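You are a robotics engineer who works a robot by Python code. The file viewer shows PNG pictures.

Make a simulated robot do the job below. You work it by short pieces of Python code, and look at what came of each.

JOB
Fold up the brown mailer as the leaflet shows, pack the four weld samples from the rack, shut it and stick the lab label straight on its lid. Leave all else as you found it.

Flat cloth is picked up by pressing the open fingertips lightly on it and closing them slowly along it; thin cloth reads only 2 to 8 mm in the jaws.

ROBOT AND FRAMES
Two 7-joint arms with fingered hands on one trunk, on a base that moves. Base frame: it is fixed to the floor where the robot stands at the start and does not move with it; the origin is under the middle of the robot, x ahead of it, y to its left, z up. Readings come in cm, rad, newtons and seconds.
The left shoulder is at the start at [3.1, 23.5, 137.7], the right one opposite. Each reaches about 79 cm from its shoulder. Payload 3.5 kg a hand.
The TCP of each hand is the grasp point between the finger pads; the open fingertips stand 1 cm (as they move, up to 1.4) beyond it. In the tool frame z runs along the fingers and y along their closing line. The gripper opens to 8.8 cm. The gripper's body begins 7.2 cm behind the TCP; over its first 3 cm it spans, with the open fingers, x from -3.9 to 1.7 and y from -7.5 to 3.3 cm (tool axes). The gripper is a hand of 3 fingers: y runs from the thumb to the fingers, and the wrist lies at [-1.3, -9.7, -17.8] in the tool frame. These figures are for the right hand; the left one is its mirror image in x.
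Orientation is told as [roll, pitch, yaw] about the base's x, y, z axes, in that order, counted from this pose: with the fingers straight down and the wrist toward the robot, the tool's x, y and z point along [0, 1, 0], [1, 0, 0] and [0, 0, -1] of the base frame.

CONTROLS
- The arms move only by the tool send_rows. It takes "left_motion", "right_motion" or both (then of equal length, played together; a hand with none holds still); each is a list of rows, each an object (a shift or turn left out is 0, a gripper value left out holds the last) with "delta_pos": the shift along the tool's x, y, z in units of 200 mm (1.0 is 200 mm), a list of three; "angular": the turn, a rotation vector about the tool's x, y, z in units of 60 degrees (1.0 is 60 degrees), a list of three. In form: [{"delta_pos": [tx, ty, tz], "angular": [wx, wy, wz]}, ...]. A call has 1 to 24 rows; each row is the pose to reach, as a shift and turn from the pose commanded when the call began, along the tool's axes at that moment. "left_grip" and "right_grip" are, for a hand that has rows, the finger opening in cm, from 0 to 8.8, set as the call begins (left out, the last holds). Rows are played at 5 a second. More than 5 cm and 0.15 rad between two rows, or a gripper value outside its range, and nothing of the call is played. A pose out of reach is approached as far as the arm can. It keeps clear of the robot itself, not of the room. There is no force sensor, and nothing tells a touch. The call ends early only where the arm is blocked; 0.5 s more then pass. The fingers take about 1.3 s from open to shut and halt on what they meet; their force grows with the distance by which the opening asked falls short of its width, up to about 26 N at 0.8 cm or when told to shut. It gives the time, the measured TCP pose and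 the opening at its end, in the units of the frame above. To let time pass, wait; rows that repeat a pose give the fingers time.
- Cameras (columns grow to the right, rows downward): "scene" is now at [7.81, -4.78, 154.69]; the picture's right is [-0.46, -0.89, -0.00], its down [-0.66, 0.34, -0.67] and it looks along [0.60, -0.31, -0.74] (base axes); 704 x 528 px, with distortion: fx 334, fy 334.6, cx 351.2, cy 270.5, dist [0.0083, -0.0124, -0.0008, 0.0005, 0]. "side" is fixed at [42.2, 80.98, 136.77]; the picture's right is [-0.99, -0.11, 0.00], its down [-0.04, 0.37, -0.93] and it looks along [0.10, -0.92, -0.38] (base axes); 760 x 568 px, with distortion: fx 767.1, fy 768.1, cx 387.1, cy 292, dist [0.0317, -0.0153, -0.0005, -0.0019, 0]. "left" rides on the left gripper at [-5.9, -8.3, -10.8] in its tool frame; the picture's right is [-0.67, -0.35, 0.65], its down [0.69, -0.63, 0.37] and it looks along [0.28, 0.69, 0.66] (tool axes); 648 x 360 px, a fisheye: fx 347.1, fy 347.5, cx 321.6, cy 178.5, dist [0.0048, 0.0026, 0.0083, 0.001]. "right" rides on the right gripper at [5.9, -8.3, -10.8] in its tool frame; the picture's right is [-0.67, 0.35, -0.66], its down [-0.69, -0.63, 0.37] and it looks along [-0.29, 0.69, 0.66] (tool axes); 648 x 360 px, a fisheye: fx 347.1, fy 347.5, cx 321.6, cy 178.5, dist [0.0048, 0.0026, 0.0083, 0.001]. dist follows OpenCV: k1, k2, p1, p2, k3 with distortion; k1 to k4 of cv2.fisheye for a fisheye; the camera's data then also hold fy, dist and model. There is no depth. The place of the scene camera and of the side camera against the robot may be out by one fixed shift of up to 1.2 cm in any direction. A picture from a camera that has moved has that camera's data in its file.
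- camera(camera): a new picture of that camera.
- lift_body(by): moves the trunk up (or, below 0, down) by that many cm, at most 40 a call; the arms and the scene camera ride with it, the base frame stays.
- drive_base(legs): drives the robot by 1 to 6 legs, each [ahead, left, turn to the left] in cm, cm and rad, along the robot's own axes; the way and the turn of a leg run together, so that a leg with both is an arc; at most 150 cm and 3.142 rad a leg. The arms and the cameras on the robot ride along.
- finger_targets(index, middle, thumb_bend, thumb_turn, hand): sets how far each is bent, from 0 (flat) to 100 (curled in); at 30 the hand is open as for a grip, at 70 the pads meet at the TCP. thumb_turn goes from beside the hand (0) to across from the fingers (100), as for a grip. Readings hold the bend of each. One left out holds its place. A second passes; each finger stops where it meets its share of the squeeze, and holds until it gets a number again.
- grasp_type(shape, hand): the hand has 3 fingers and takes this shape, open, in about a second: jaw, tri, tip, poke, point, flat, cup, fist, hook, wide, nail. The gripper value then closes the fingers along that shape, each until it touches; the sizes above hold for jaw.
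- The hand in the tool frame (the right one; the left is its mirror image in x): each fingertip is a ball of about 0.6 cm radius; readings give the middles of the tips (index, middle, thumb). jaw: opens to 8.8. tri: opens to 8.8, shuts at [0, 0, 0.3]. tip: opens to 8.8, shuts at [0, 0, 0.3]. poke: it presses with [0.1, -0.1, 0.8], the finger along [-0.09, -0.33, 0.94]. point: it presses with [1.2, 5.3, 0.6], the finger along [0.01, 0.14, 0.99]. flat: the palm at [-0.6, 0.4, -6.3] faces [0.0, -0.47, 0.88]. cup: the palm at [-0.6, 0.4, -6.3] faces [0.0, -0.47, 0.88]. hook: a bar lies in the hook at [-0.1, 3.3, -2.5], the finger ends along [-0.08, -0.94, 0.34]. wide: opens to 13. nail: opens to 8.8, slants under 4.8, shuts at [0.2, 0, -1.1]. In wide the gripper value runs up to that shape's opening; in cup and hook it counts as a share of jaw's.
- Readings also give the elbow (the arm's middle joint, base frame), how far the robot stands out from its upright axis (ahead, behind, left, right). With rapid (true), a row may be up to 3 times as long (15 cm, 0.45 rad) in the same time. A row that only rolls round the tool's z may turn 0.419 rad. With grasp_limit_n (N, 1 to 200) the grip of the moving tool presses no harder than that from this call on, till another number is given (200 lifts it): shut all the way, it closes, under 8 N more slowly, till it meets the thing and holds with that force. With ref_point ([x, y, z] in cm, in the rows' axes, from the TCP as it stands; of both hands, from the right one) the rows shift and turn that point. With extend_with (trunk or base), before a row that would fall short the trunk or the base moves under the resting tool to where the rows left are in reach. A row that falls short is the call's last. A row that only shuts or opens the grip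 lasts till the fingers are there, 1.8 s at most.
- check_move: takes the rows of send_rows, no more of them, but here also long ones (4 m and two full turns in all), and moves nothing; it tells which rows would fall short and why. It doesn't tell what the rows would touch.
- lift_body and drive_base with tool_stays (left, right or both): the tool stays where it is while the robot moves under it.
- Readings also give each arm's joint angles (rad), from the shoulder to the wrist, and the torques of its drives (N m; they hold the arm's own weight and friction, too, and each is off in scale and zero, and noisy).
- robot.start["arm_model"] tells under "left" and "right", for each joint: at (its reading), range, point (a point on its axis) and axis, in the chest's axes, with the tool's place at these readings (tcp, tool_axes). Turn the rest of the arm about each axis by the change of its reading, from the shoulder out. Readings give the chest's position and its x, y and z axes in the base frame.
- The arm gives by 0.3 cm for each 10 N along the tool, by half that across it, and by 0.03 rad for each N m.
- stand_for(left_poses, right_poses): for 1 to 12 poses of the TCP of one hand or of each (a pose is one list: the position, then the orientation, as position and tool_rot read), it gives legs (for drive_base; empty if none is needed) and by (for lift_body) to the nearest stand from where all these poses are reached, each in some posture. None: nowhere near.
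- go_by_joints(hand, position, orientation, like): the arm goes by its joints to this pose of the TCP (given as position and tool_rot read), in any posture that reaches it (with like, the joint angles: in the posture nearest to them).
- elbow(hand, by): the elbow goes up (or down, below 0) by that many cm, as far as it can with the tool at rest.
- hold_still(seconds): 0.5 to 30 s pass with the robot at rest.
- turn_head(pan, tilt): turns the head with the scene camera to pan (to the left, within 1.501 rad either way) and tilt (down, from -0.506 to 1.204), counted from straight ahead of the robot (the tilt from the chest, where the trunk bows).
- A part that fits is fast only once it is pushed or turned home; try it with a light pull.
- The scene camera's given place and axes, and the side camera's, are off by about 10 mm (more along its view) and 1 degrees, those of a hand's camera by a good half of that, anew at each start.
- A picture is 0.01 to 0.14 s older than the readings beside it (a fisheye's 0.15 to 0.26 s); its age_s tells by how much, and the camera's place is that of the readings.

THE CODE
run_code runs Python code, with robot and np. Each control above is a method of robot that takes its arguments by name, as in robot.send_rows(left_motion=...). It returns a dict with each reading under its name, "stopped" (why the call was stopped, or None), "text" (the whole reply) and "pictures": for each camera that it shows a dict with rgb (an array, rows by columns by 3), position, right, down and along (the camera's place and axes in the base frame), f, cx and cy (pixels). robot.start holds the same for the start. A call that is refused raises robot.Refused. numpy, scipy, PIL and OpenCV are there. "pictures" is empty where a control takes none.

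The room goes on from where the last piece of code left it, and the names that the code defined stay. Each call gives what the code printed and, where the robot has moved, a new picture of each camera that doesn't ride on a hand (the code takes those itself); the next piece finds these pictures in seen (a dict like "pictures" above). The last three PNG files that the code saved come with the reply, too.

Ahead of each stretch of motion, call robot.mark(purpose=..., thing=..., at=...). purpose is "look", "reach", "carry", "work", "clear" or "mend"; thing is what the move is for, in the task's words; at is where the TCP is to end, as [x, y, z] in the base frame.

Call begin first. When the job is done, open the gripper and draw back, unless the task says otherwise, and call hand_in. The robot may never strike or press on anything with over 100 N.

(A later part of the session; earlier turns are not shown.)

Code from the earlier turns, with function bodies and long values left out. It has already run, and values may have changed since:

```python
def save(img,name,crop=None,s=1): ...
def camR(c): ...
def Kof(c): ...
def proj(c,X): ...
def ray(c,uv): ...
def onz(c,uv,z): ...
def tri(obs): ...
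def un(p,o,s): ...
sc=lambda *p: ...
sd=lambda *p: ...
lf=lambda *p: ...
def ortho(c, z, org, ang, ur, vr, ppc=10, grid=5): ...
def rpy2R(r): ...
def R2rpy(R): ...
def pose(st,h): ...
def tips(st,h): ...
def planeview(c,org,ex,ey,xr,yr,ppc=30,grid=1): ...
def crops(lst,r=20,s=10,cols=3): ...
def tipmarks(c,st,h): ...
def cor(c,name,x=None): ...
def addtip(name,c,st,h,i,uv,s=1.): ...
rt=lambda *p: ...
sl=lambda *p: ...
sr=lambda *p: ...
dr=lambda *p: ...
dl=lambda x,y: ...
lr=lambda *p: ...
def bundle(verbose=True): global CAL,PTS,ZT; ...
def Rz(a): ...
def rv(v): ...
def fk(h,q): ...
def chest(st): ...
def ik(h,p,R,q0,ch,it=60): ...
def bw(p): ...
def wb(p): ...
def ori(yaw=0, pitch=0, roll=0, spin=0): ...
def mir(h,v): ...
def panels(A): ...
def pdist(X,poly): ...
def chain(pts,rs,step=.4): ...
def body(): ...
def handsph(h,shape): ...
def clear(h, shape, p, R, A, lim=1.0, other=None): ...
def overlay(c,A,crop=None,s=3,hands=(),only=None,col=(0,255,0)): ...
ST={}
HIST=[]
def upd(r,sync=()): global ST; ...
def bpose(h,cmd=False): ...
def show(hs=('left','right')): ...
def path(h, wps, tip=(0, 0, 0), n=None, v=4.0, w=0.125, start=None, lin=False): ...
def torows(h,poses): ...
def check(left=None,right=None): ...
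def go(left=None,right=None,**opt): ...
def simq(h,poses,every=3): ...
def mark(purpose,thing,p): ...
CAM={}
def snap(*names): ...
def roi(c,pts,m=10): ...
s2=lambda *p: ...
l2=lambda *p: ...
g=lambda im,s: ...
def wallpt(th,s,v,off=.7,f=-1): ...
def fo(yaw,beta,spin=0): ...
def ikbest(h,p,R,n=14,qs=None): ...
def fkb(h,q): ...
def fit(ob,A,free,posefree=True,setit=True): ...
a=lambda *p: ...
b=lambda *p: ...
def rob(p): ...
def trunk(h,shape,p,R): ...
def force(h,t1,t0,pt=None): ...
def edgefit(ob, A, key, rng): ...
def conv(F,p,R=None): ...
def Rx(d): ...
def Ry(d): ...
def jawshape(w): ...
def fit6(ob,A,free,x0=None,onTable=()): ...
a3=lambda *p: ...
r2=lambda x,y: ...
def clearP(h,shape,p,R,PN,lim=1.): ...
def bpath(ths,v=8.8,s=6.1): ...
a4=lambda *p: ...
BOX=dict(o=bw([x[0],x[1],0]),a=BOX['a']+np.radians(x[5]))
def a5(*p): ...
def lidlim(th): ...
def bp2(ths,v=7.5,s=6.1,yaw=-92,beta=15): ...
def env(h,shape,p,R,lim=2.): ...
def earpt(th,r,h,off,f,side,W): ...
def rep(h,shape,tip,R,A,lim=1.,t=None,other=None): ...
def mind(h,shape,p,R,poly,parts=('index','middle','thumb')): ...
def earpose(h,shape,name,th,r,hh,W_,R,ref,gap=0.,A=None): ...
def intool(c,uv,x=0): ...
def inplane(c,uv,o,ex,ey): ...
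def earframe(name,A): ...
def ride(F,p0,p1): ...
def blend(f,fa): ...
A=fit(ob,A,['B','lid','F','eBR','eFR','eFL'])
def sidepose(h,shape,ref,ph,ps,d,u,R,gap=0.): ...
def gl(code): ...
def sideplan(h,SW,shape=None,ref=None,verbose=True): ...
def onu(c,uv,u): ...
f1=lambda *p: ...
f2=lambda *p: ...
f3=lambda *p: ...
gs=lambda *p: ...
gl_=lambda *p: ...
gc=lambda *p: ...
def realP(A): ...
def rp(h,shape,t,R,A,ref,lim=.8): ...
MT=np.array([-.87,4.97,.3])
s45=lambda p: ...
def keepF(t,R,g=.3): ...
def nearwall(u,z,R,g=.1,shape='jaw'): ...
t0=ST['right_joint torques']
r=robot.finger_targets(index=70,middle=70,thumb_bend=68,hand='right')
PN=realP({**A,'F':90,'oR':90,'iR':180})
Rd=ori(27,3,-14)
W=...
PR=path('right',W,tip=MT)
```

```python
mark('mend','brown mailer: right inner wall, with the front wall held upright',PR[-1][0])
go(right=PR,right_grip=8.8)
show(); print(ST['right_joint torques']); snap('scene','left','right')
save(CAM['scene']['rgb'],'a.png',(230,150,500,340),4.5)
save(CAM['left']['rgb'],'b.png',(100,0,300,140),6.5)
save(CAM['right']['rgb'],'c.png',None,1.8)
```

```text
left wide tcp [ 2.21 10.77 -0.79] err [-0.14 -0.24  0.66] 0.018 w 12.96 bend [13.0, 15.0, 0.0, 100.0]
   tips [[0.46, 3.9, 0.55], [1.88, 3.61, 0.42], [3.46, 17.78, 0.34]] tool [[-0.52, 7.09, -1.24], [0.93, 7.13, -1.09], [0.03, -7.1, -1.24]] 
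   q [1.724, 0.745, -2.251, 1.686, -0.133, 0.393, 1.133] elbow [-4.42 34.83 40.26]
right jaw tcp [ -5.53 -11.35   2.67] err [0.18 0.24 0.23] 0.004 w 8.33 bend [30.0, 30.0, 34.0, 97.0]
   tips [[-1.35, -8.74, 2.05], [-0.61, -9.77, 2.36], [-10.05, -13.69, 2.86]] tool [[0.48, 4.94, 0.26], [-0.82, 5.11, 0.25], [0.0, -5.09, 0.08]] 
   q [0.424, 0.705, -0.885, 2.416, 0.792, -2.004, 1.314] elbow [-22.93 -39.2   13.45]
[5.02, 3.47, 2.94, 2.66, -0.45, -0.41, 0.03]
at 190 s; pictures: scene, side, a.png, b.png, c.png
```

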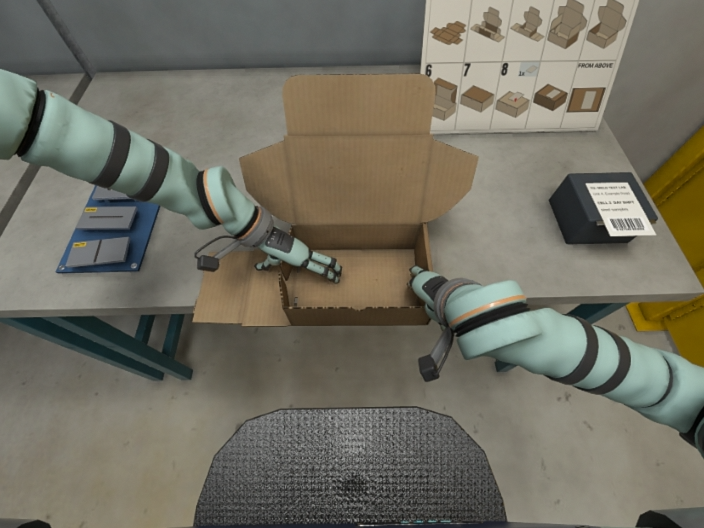

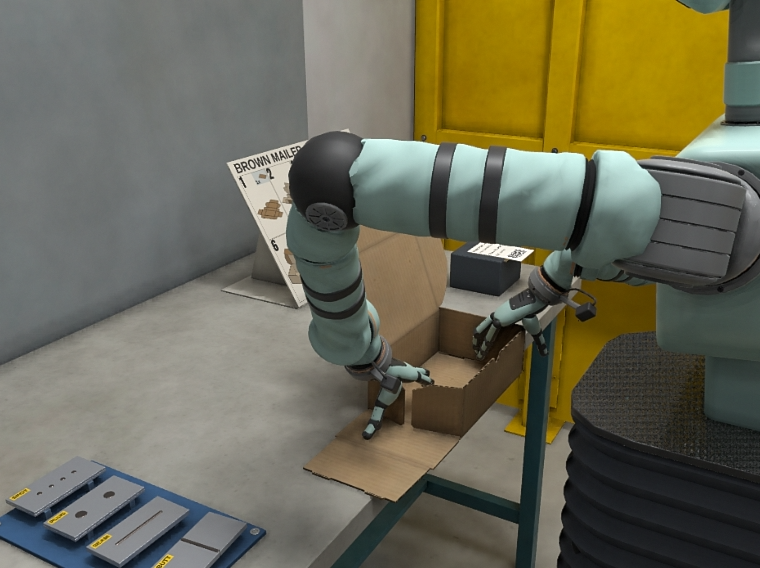

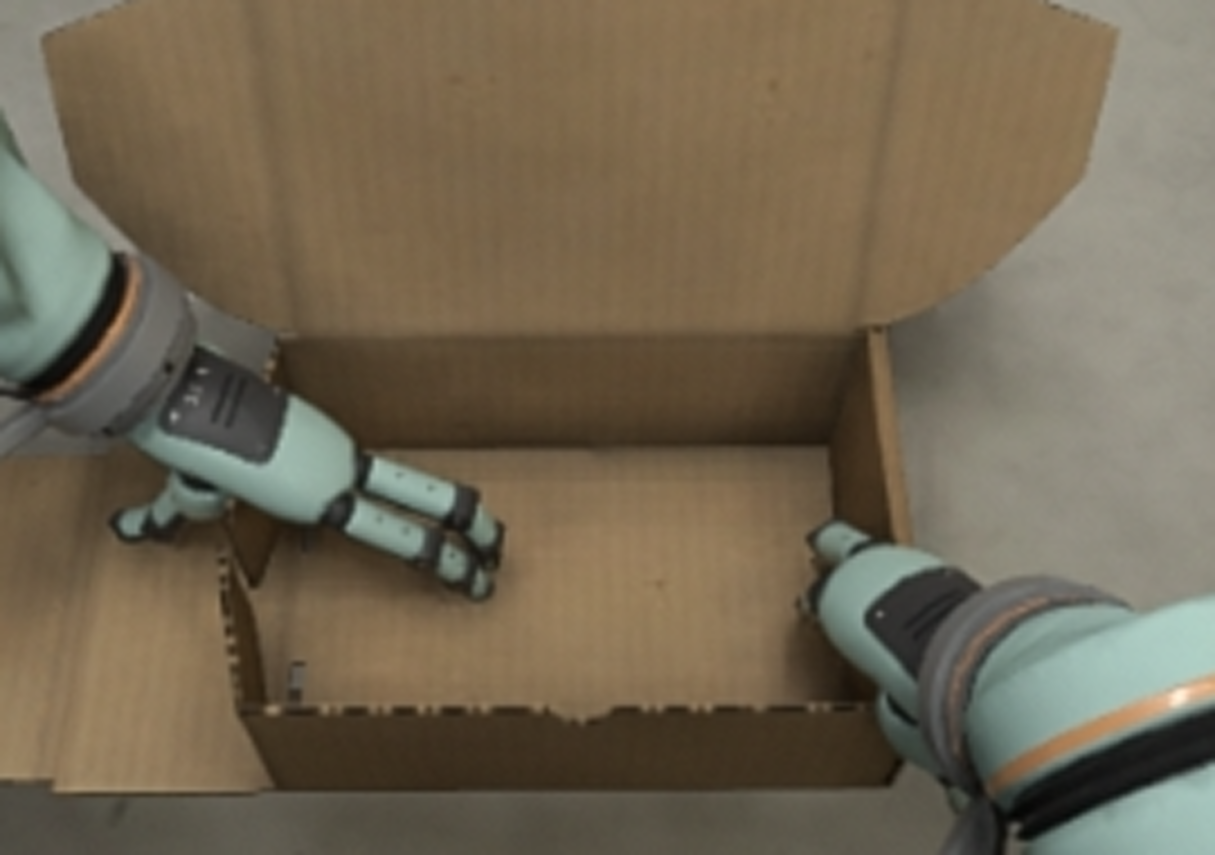

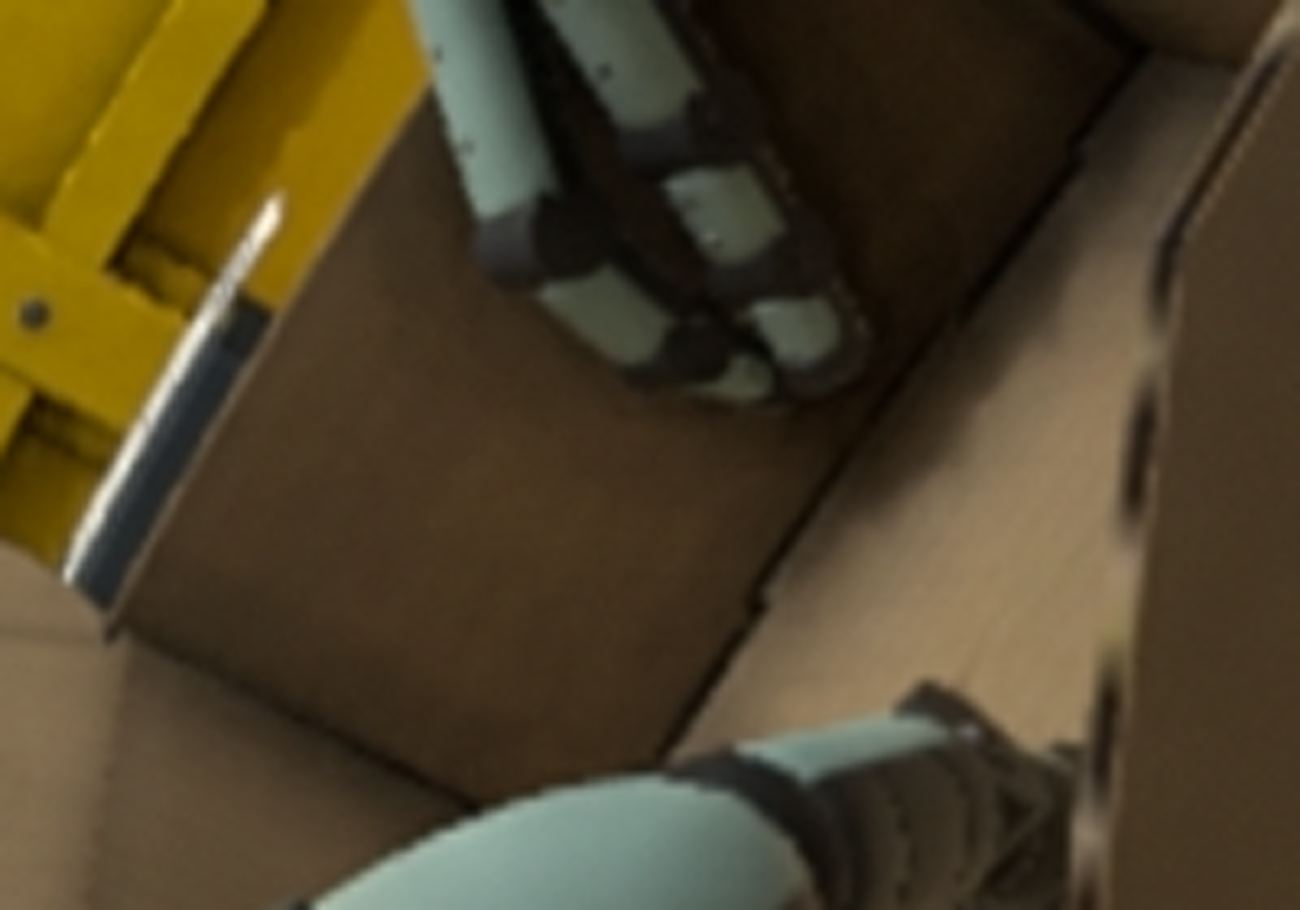

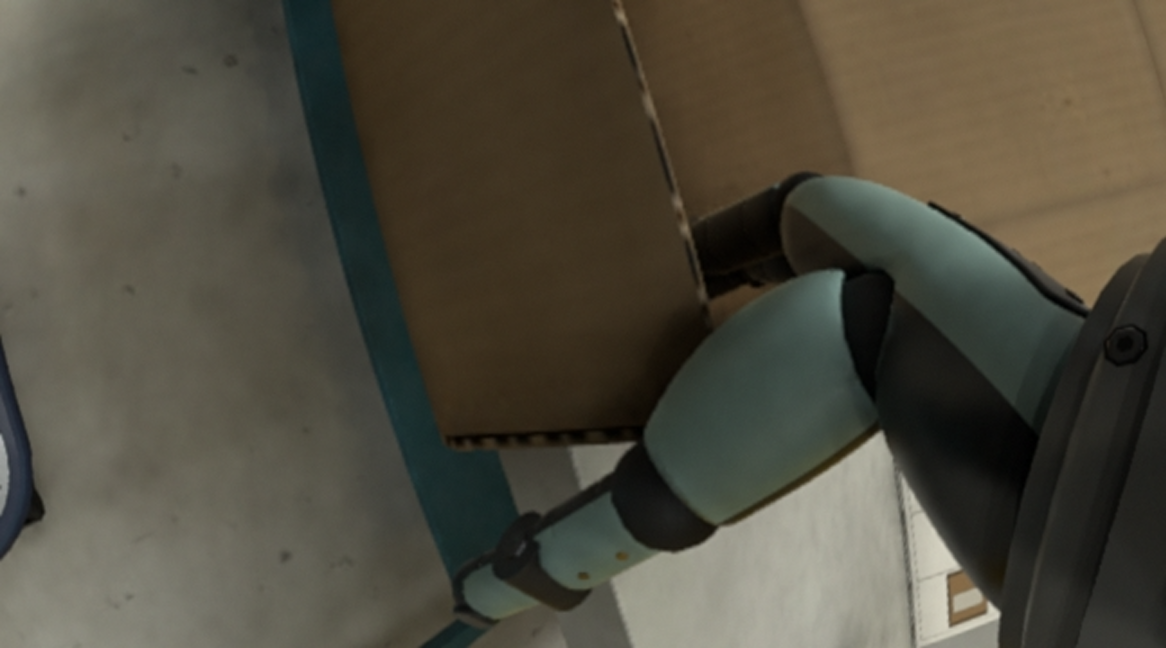

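```python
t0=ST['right_joint torques']
W=[(keepF((-1,-10.4,1.8),Rd,.3),Rd,.3),(keepF((-1,-10.45,.8),Rd,.3),Rd,.3)]
PR=path('right',W,tip=MT); print(len(PR),[w[0].round(2) for w in W])
mark('work','brown mailer: press the top of the right inner wall down',PR[-1][0])
r=go(right=PR)
show(); print(force('right',ST['right_joint torques'],t0)); print('click' in ST['text'].lower(), ST['text'][:120]); snap('scene','left','right')
save(CAM['scene']['rgb'],'a.png',(230,150,500,340),4.5)
save(CAM['left']['rgb'],'b.png',(100,0,300,140),6.5)
save(CAM['right']['rgb'],'c.png',None,1.8)
```

```text
6 [array([ -1.09, -10.4 ,   1.8 ]), array([ -1.62, -10.45,   0.8 ])]
left wide tcp [ 2.21 10.8  -0.79] err [-0.14 -0.22  0.66] 0.015 w 12.99 bend [13.0, 15.0, 0.0, 100.0]
   tips [[0.47, 3.92, 0.54], [1.89, 3.63, 0.4], [3.53, 17.75, 0.37]] tool [[-0.52, 7.09, -1.24], [0.93, 7.13, -1.09], [0.11, -7.06, -1.25]] 
   q [1.726, 0.744, -2.253, 1.686, -0.133, 0.391, 1.136] elbow [-4.31 34.82 40.16]
right jaw tcp [ -6.19 -11.52   1.77] err [0.27 0.36 0.63] 0.008 w 8.79 bend [30.0, 29.0, 29.0, 97.0]
   tips [[-2.01, -8.91, 1.17], [-1.15, -10.0, 1.44], [-10.7, -13.88, 1.93]] tool [[0.48, 4.94, 0.26], [-0.91, 5.18, 0.32], [0.0, -5.09, 0.08]] 
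   q [0.398, 0.721, -0.915, 2.414, 0.726, -1.953, 1.3] elbow [-23.86 -39.45  13.36]
[2.48 2.4  8.1 ]
False clock: 191.3
left_position: [49.83, -13.65, 79.53]
left_tool_rot: [0.008, -0.013, -2.154]
left_gripper_width: 12.99
left
at 191 s; pictures: scene, side, a.png, b.png, c.png
```

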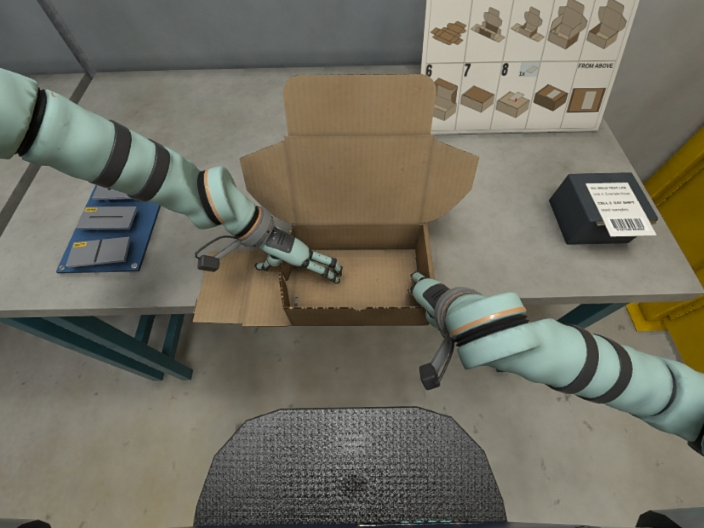

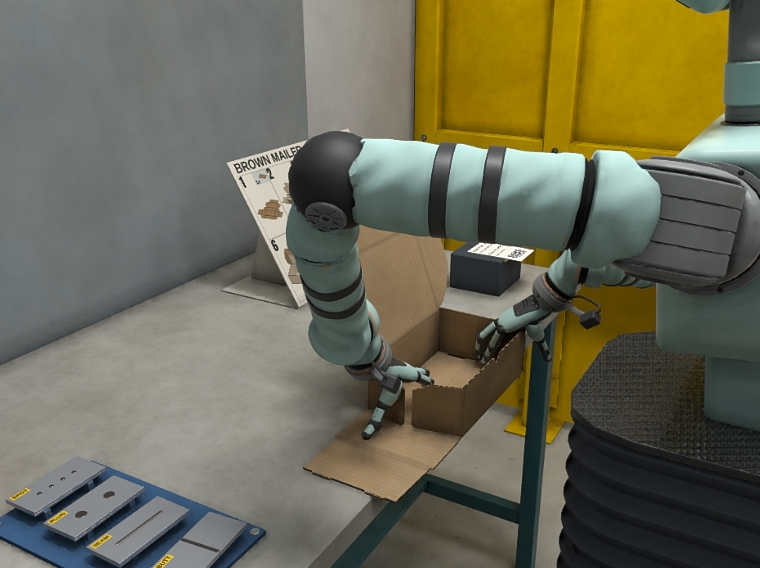

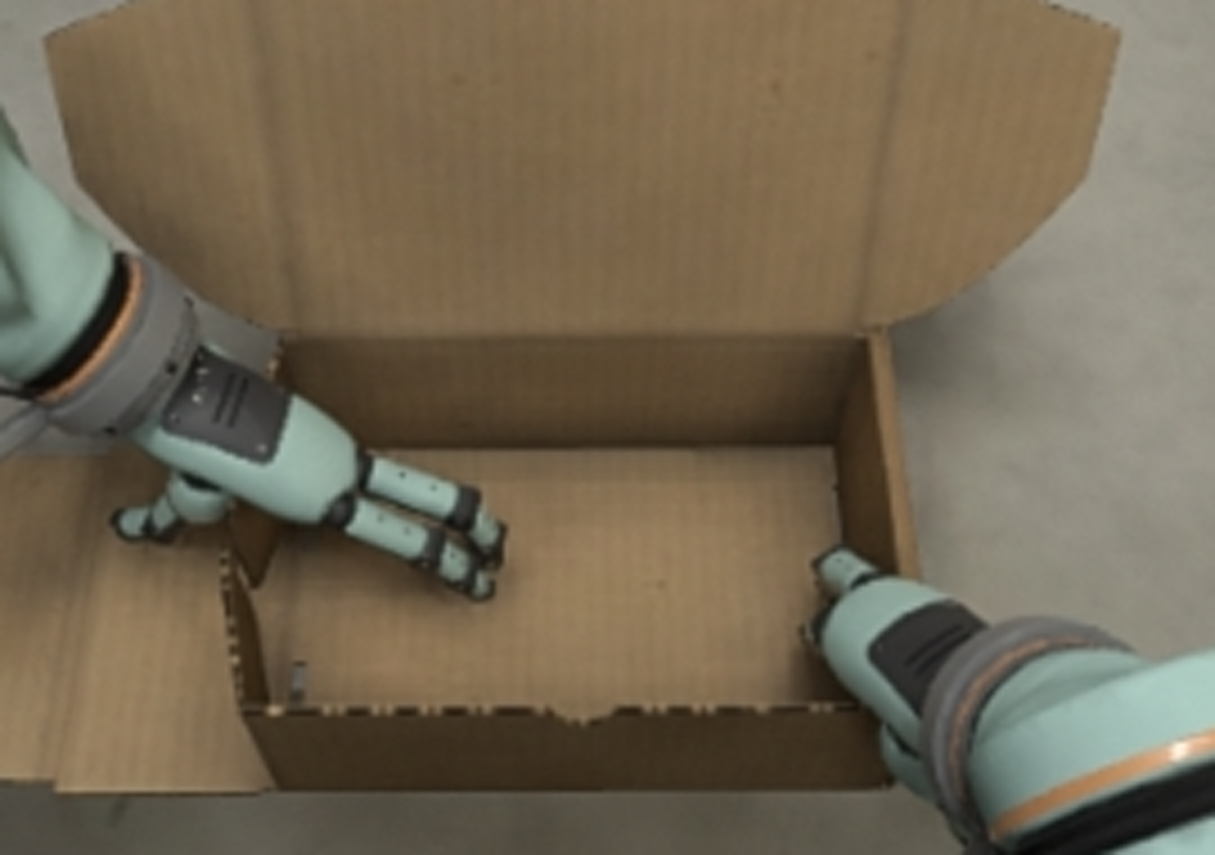

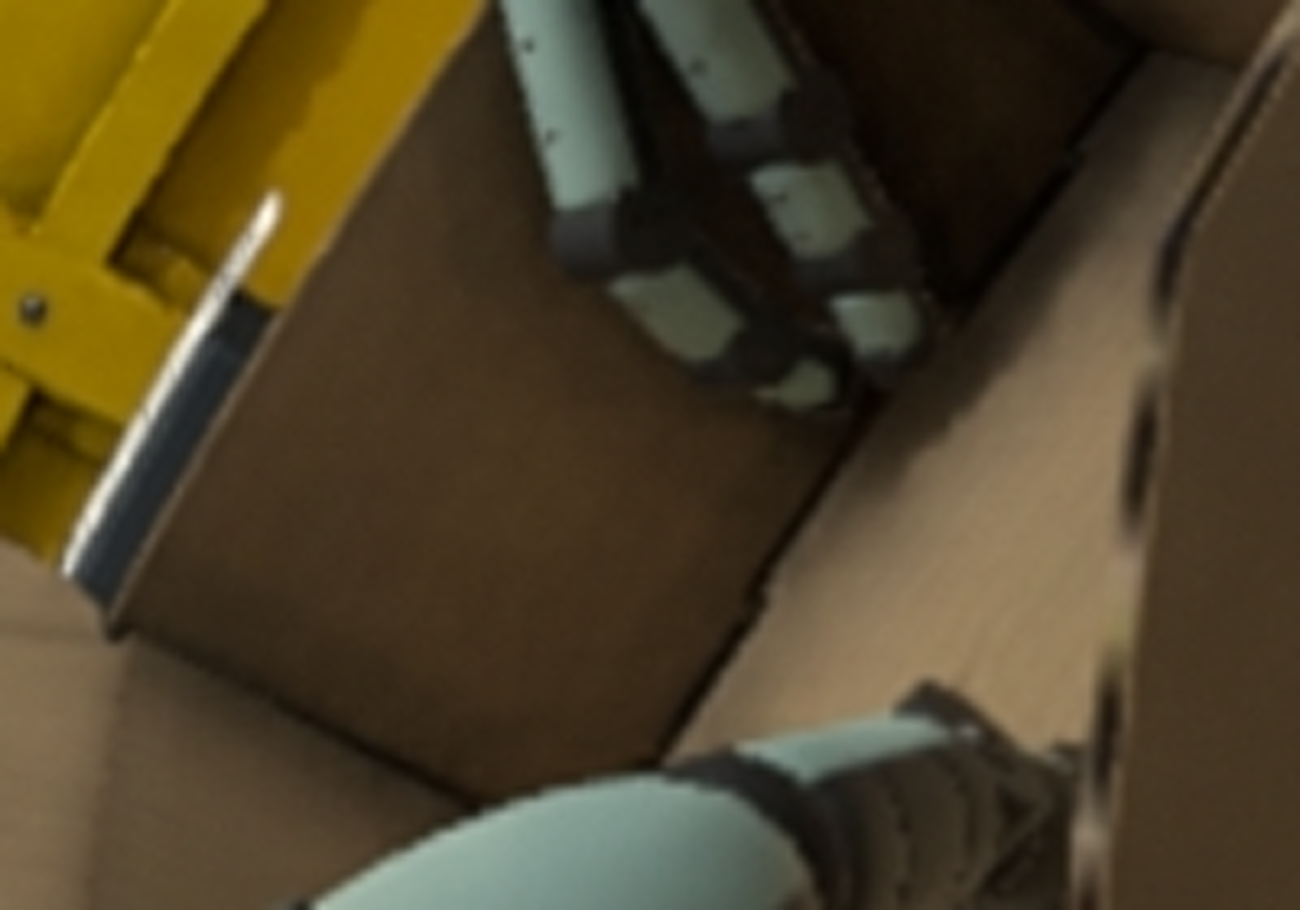

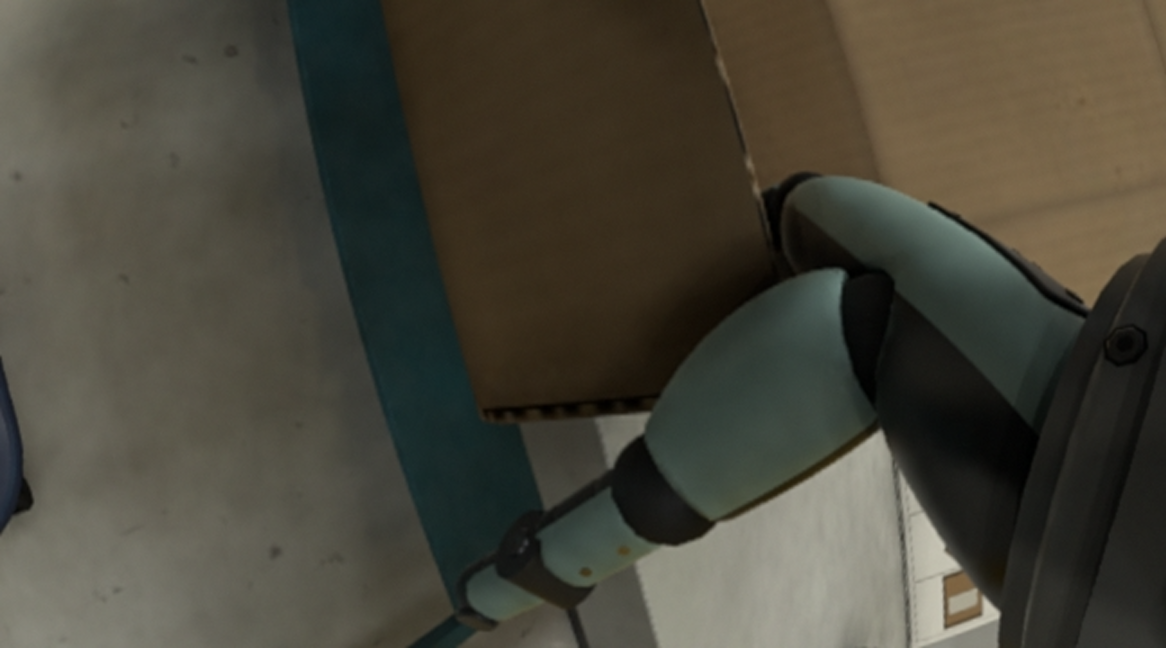

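```python
def enh(im,g=.6):
    x=im.astype(float); lo,hi=np.percentile(x,0.5),np.percentile(x,99.5); return (np.clip((x-lo)/(hi-lo),0,1)**g*255).astype(np.uint8)
Rb=Rz(BOX['a'])
def avgsnap(n,k=6):
    ims=[]
    for i in range(k): snap(n); ims.append(CAM[n]['rgb'].astype(float))
    c=dict(CAM[n]); c['rgb']=np.mean(ims,0).round().astype(np.uint8); return c
cl=avgsnap('left'); cs=avgsnap('scene')
im=planeview(cl,bw((0,-10.5,0)),Rb@[1,0,0],[0,0,-1],(-8,8),(-3,2),80,1)
save(enh(im),'a.png')
im=planeview(cs,bw((0,0,0)),Rb@[0,-1,0],Rb@[-1,0,0],(8,13),(-8,-1),120,1)
im2=planeview(cs,bw((0,0,0)),Rb@[0,-1,0],Rb@[-1,0,0],(-13,-8),(-1,6),120,1)
save(np.hstack([enh(im2),enh(im)]),'b.png')
```

```text
at 191 s; pictures: a.png, b.png
```

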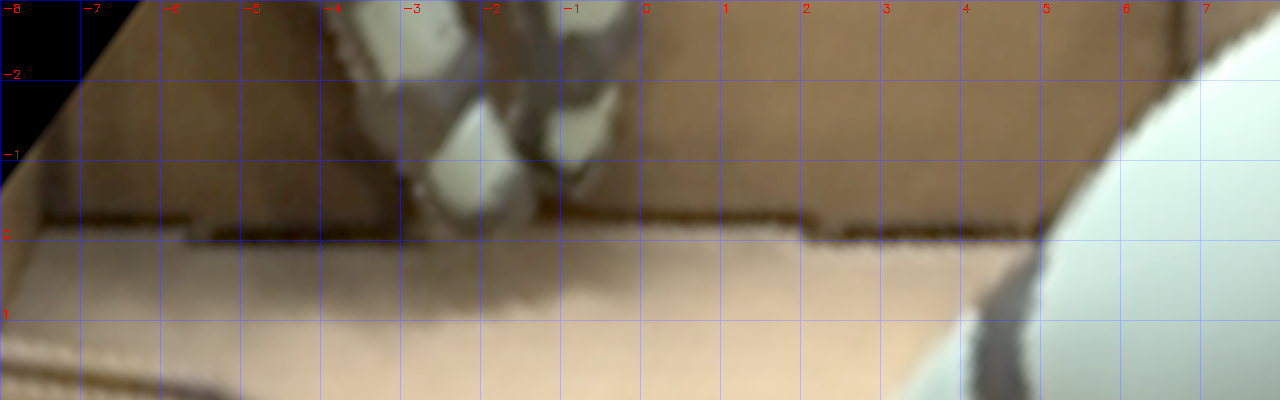

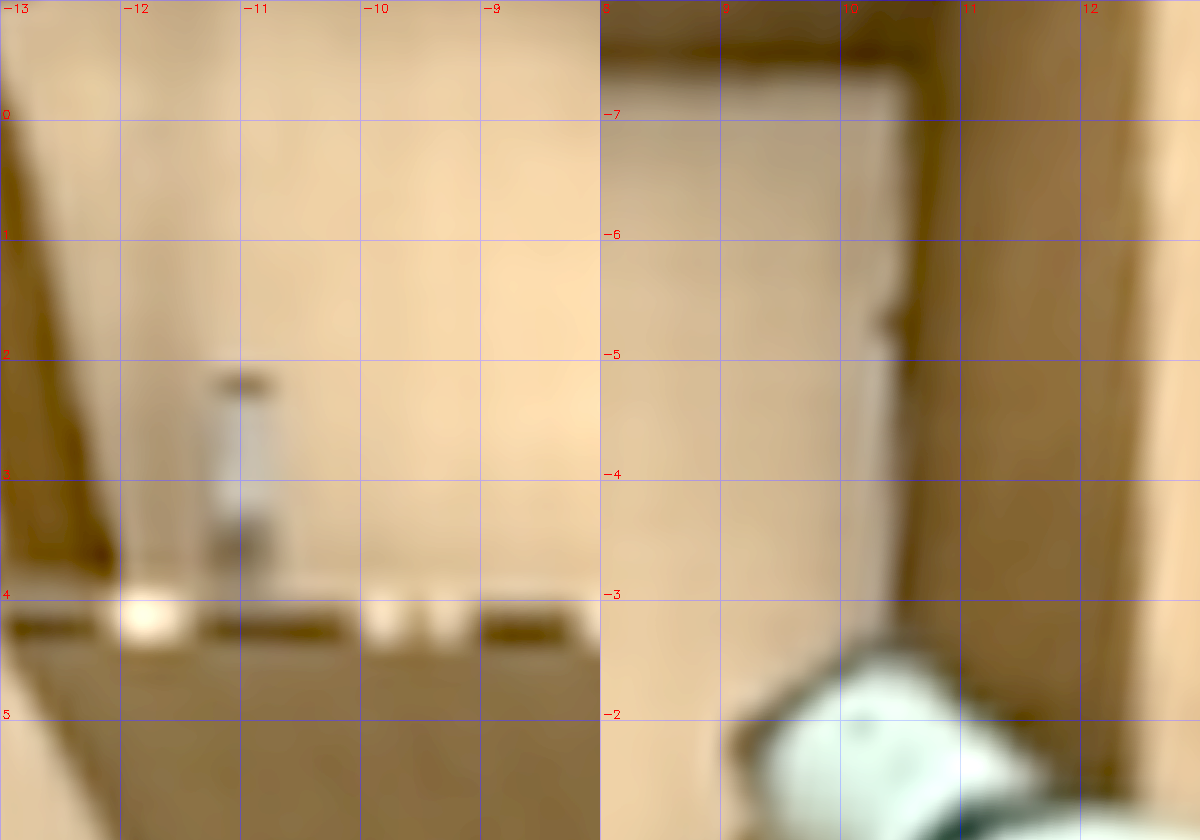

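```python
cd=avgsnap('side'); cr=avgsnap('right')
save(enh(cd['rgb'][285:385,430:570],.8),'a.png',None,9)
save(enh(cr['rgb'][60:260,340:560],.6),'b.png',None,5)
im=planeview(cl,bw((0,-10.5,0)),Rb@[1,0,0],[0,0,-1],(-8,9),(-9.5,1),70,1)
save(enh(im),'c.png')
p,R=bpose('right'); print(clearP('right','jaw',p,R,realP({**A,'F':89,'oR':90,'iR':180}),.8))
```

```text
['palm-F 0.4', 'palm-eFR 0.6', 'palm-oR 0.5', 'palm-rR 0.1', 'palm-iR 0.1', 'index-base 0.6', 'middle-eFR 0.2', 'middle-oR 0.4', 'middle-rR 0.0', 'middle-iR -0.2', 'thumb-F 0.3', 'thumb-eFR 0.4', 'thumb-oR 0.5', 'thumb-rR 0.8', 'thumb-iR 0.8']
at 191 s; pictures: a.png, b.png, c.png
```

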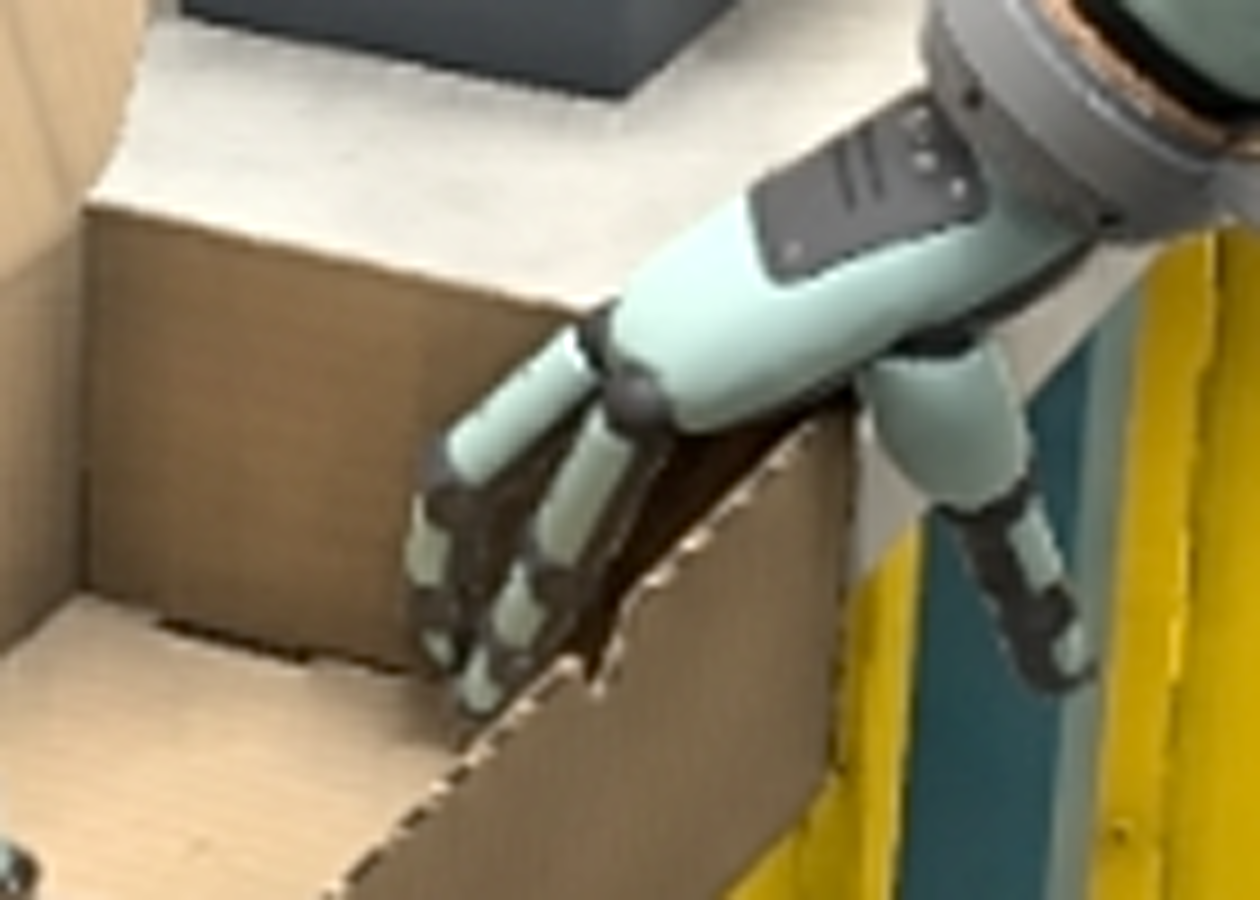

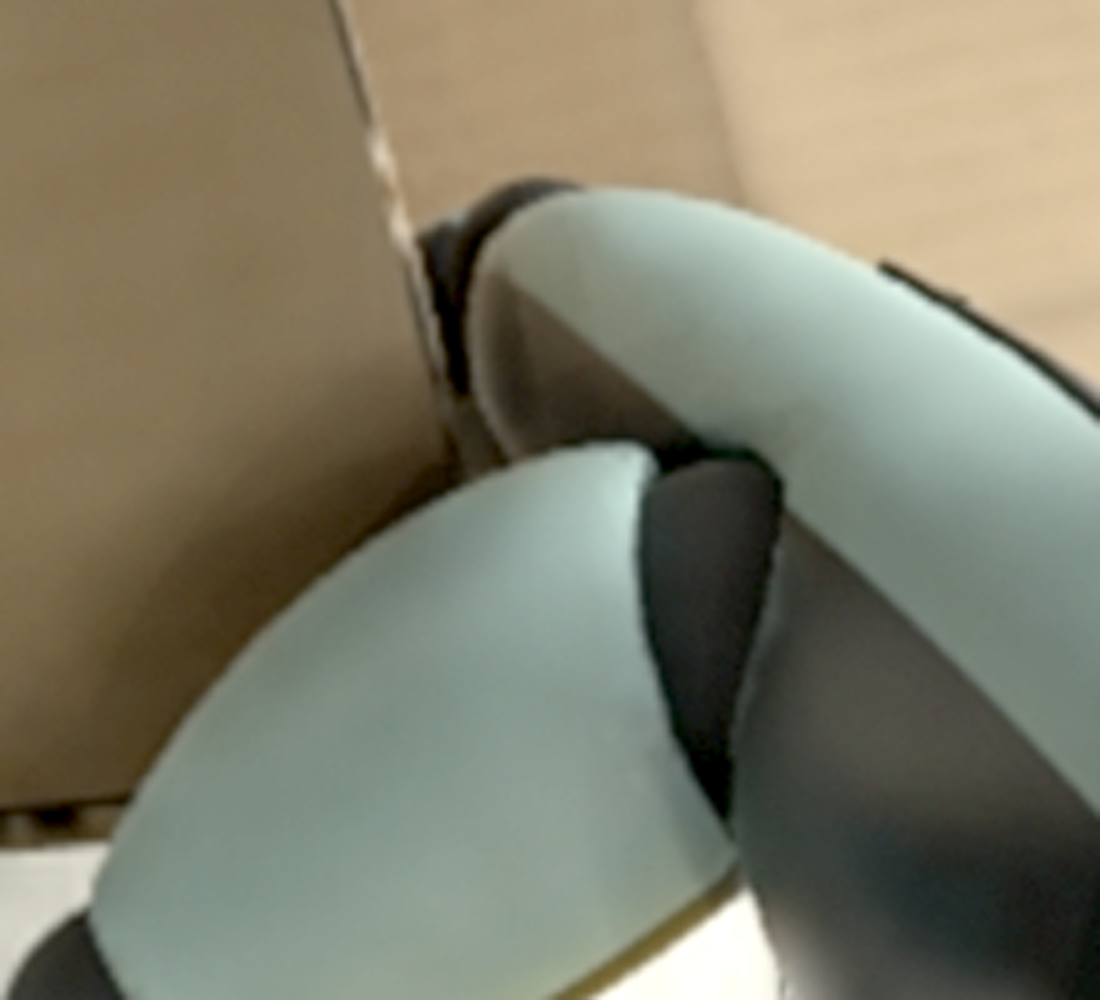

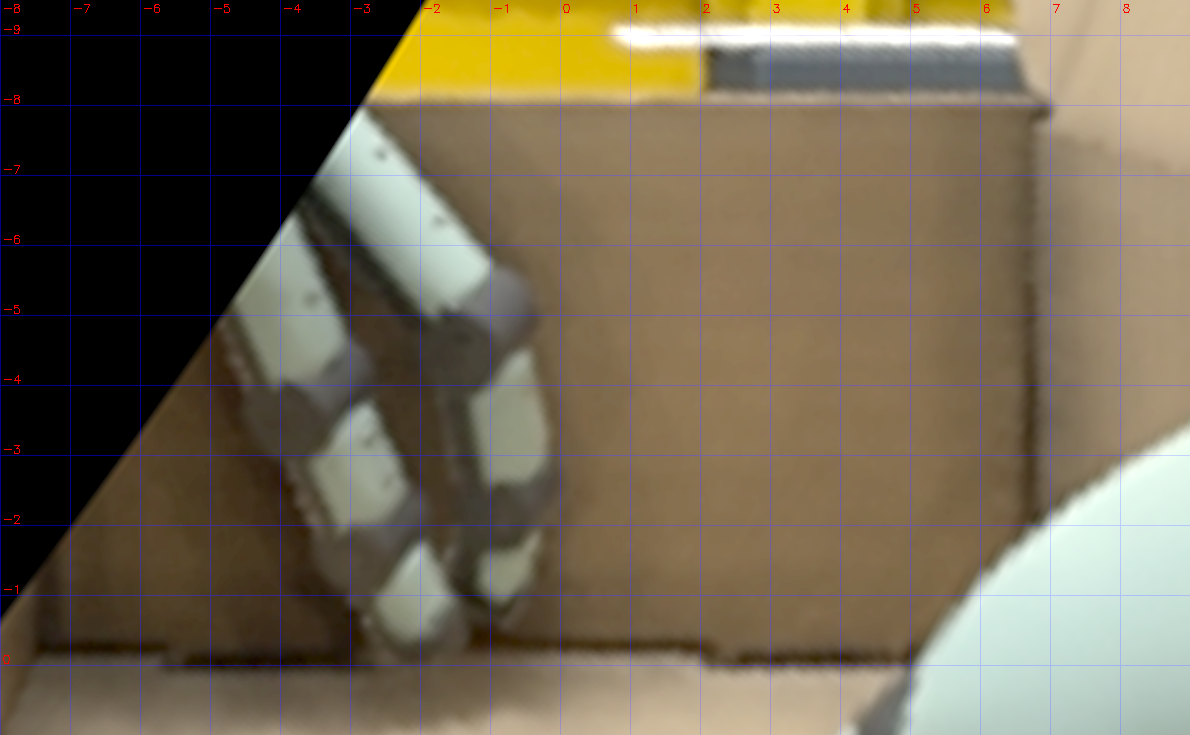

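```python
p,R=bpose('right',True)
PR=path('right',[(p+[-.15,0,-.7],R,.25)])
mark('work','brown mailer: press the top of the right inner wall down',PR[-1][0])
r=go(right=PR)
show(); print(force('right',ST['right_joint torques'],t0)); print('click' in ST['text'].lower(), ST['text'][:120])
cl=avgsnap('left'); cd=avgsnap('side')
save(enh(cd['rgb'][285:385,430:570],.8),'a.png',None,9)
im=planeview(cl,bw((0,-10.5,0)),Rb@[1,0,0],[0,0,-1],(-8,9),(-9.5,1),70,1)
save(enh(im),'c.png')
```

```text
left wide tcp [ 2.15 10.95 -0.66] err [-0.19 -0.06  0.79] 0.015 w 12.93 bend [13.0, 15.0, 0.0, 100.0]
   tips [[0.41, 4.07, 0.67], [1.82, 3.69, 0.57], [3.39, 18.01, 0.48]] tool [[-0.52, 7.09, -1.24], [0.93, 7.22, -1.13], [0.01, -7.15, -1.23]] 
   q [1.728, 0.74, -2.255, 1.684, -0.133, 0.389, 1.138] elbow [-4.31 34.82 40.16]
right jaw tcp [ -6.46 -11.29   1.16] err [0.14 0.59 0.72] 0.016 w 8.68 bend [30.0, 32.0, 29.0, 97.0]
   tips [[-2.28, -8.68, 0.53], [-1.79, -9.91, 0.93], [-10.97, -13.65, 1.35]] tool [[0.48, 4.94, 0.26], [-0.9, 4.79, 0.22], [0.0, -5.09, 0.08]] 
   q [0.393, 0.716, -0.932, 2.402, 0.703, -1.946, 1.297] elbow [-23.99 -39.51  13.19]
[ 3.    7.22 12.73]
False clock: 192.4
left_position: [49.84, -13.49, 79.66]
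left_tool_rot: [0.008, -0.013, -2.154]
left_gripper_width: 12.93
left
at 192 s; pictures: scene, side, a.png, c.png
```

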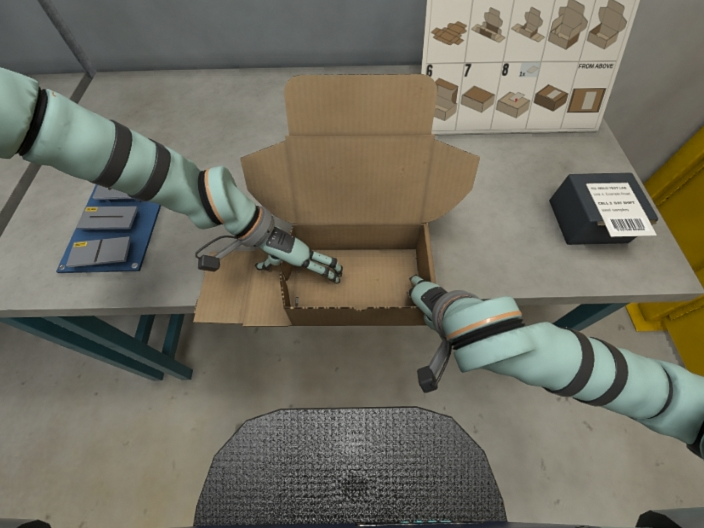

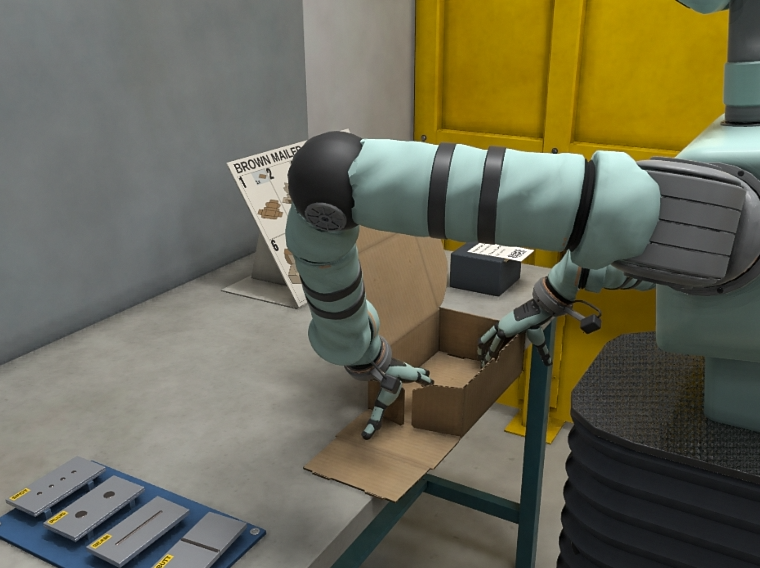

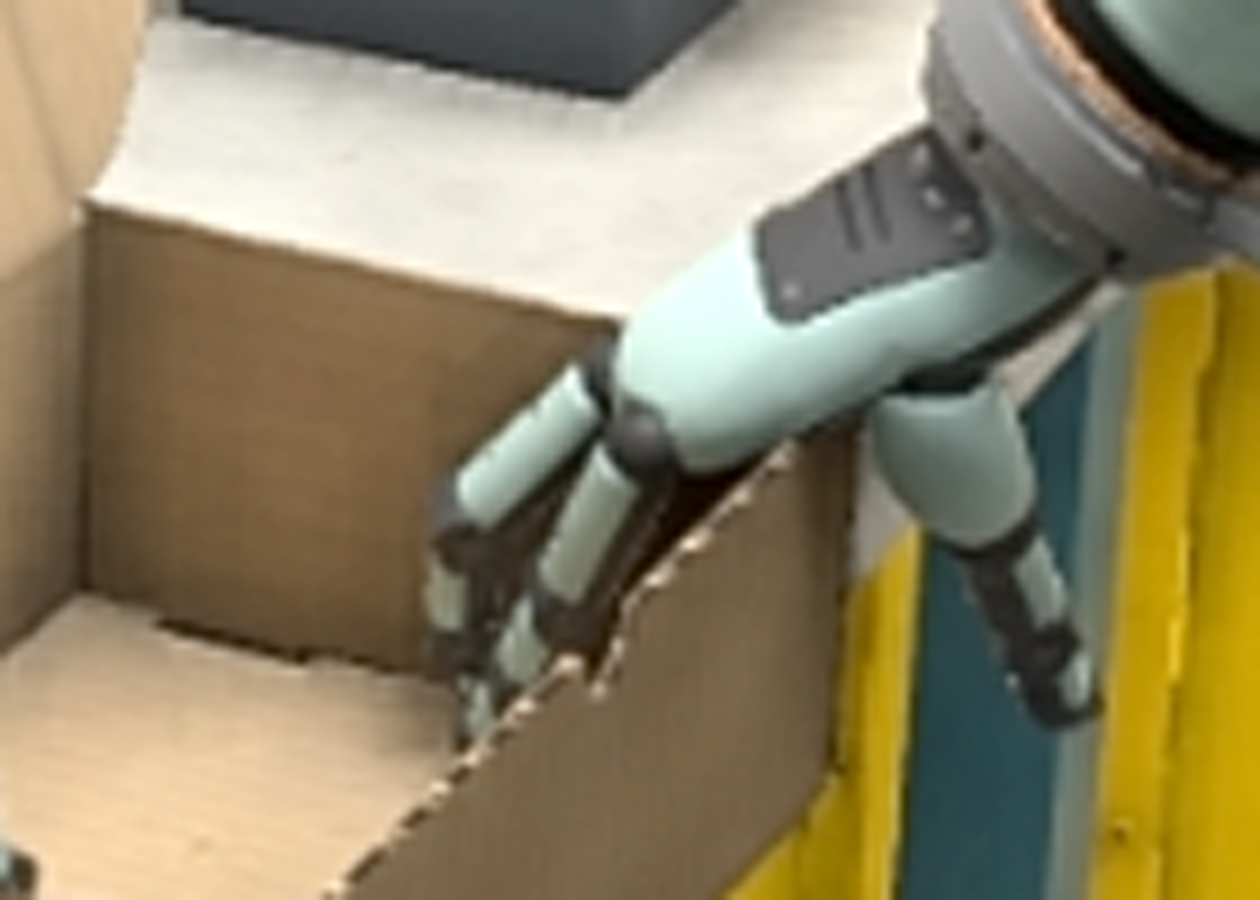

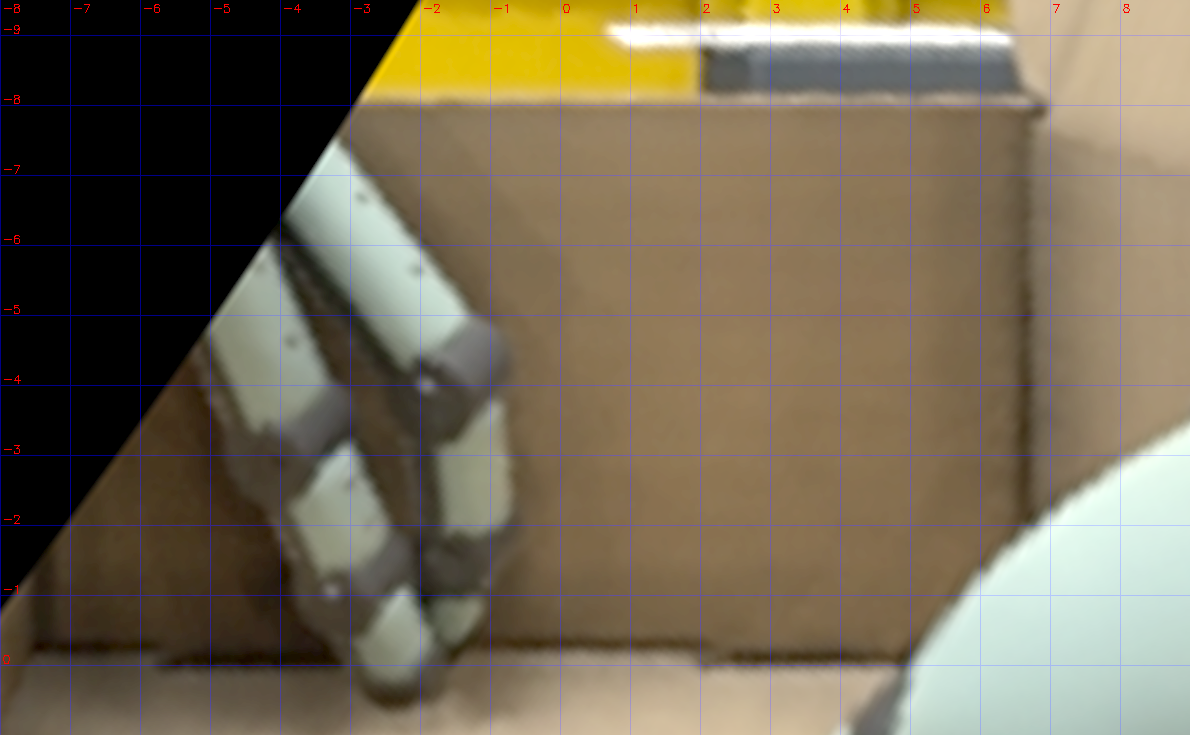

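```python
cs=avgsnap('scene',10); cd=avgsnap('side',10)
im=planeview(cd,bw((0,0,0)),Rb@[-1,0,0],Rb@[0,1,0],(-9,9),(17,30),70,1)
save(enh(im,1),'a.png')
im=planeview(cs,bw((0,0,0)),Rb@[-1,0,0],Rb@[0,1,0],(-9,9),(17,30),70,1)
save(enh(im,1),'b.png')
im=planeview(cd,bw((0,-10.5,0)),Rb@[-1,0,0],[0,0,-1],(-9,2),(-9.5,2),100,1)
save(enh(im,.8),'c.png')
```

```text
at 192 s; pictures: a.png, b.png, c.png
```

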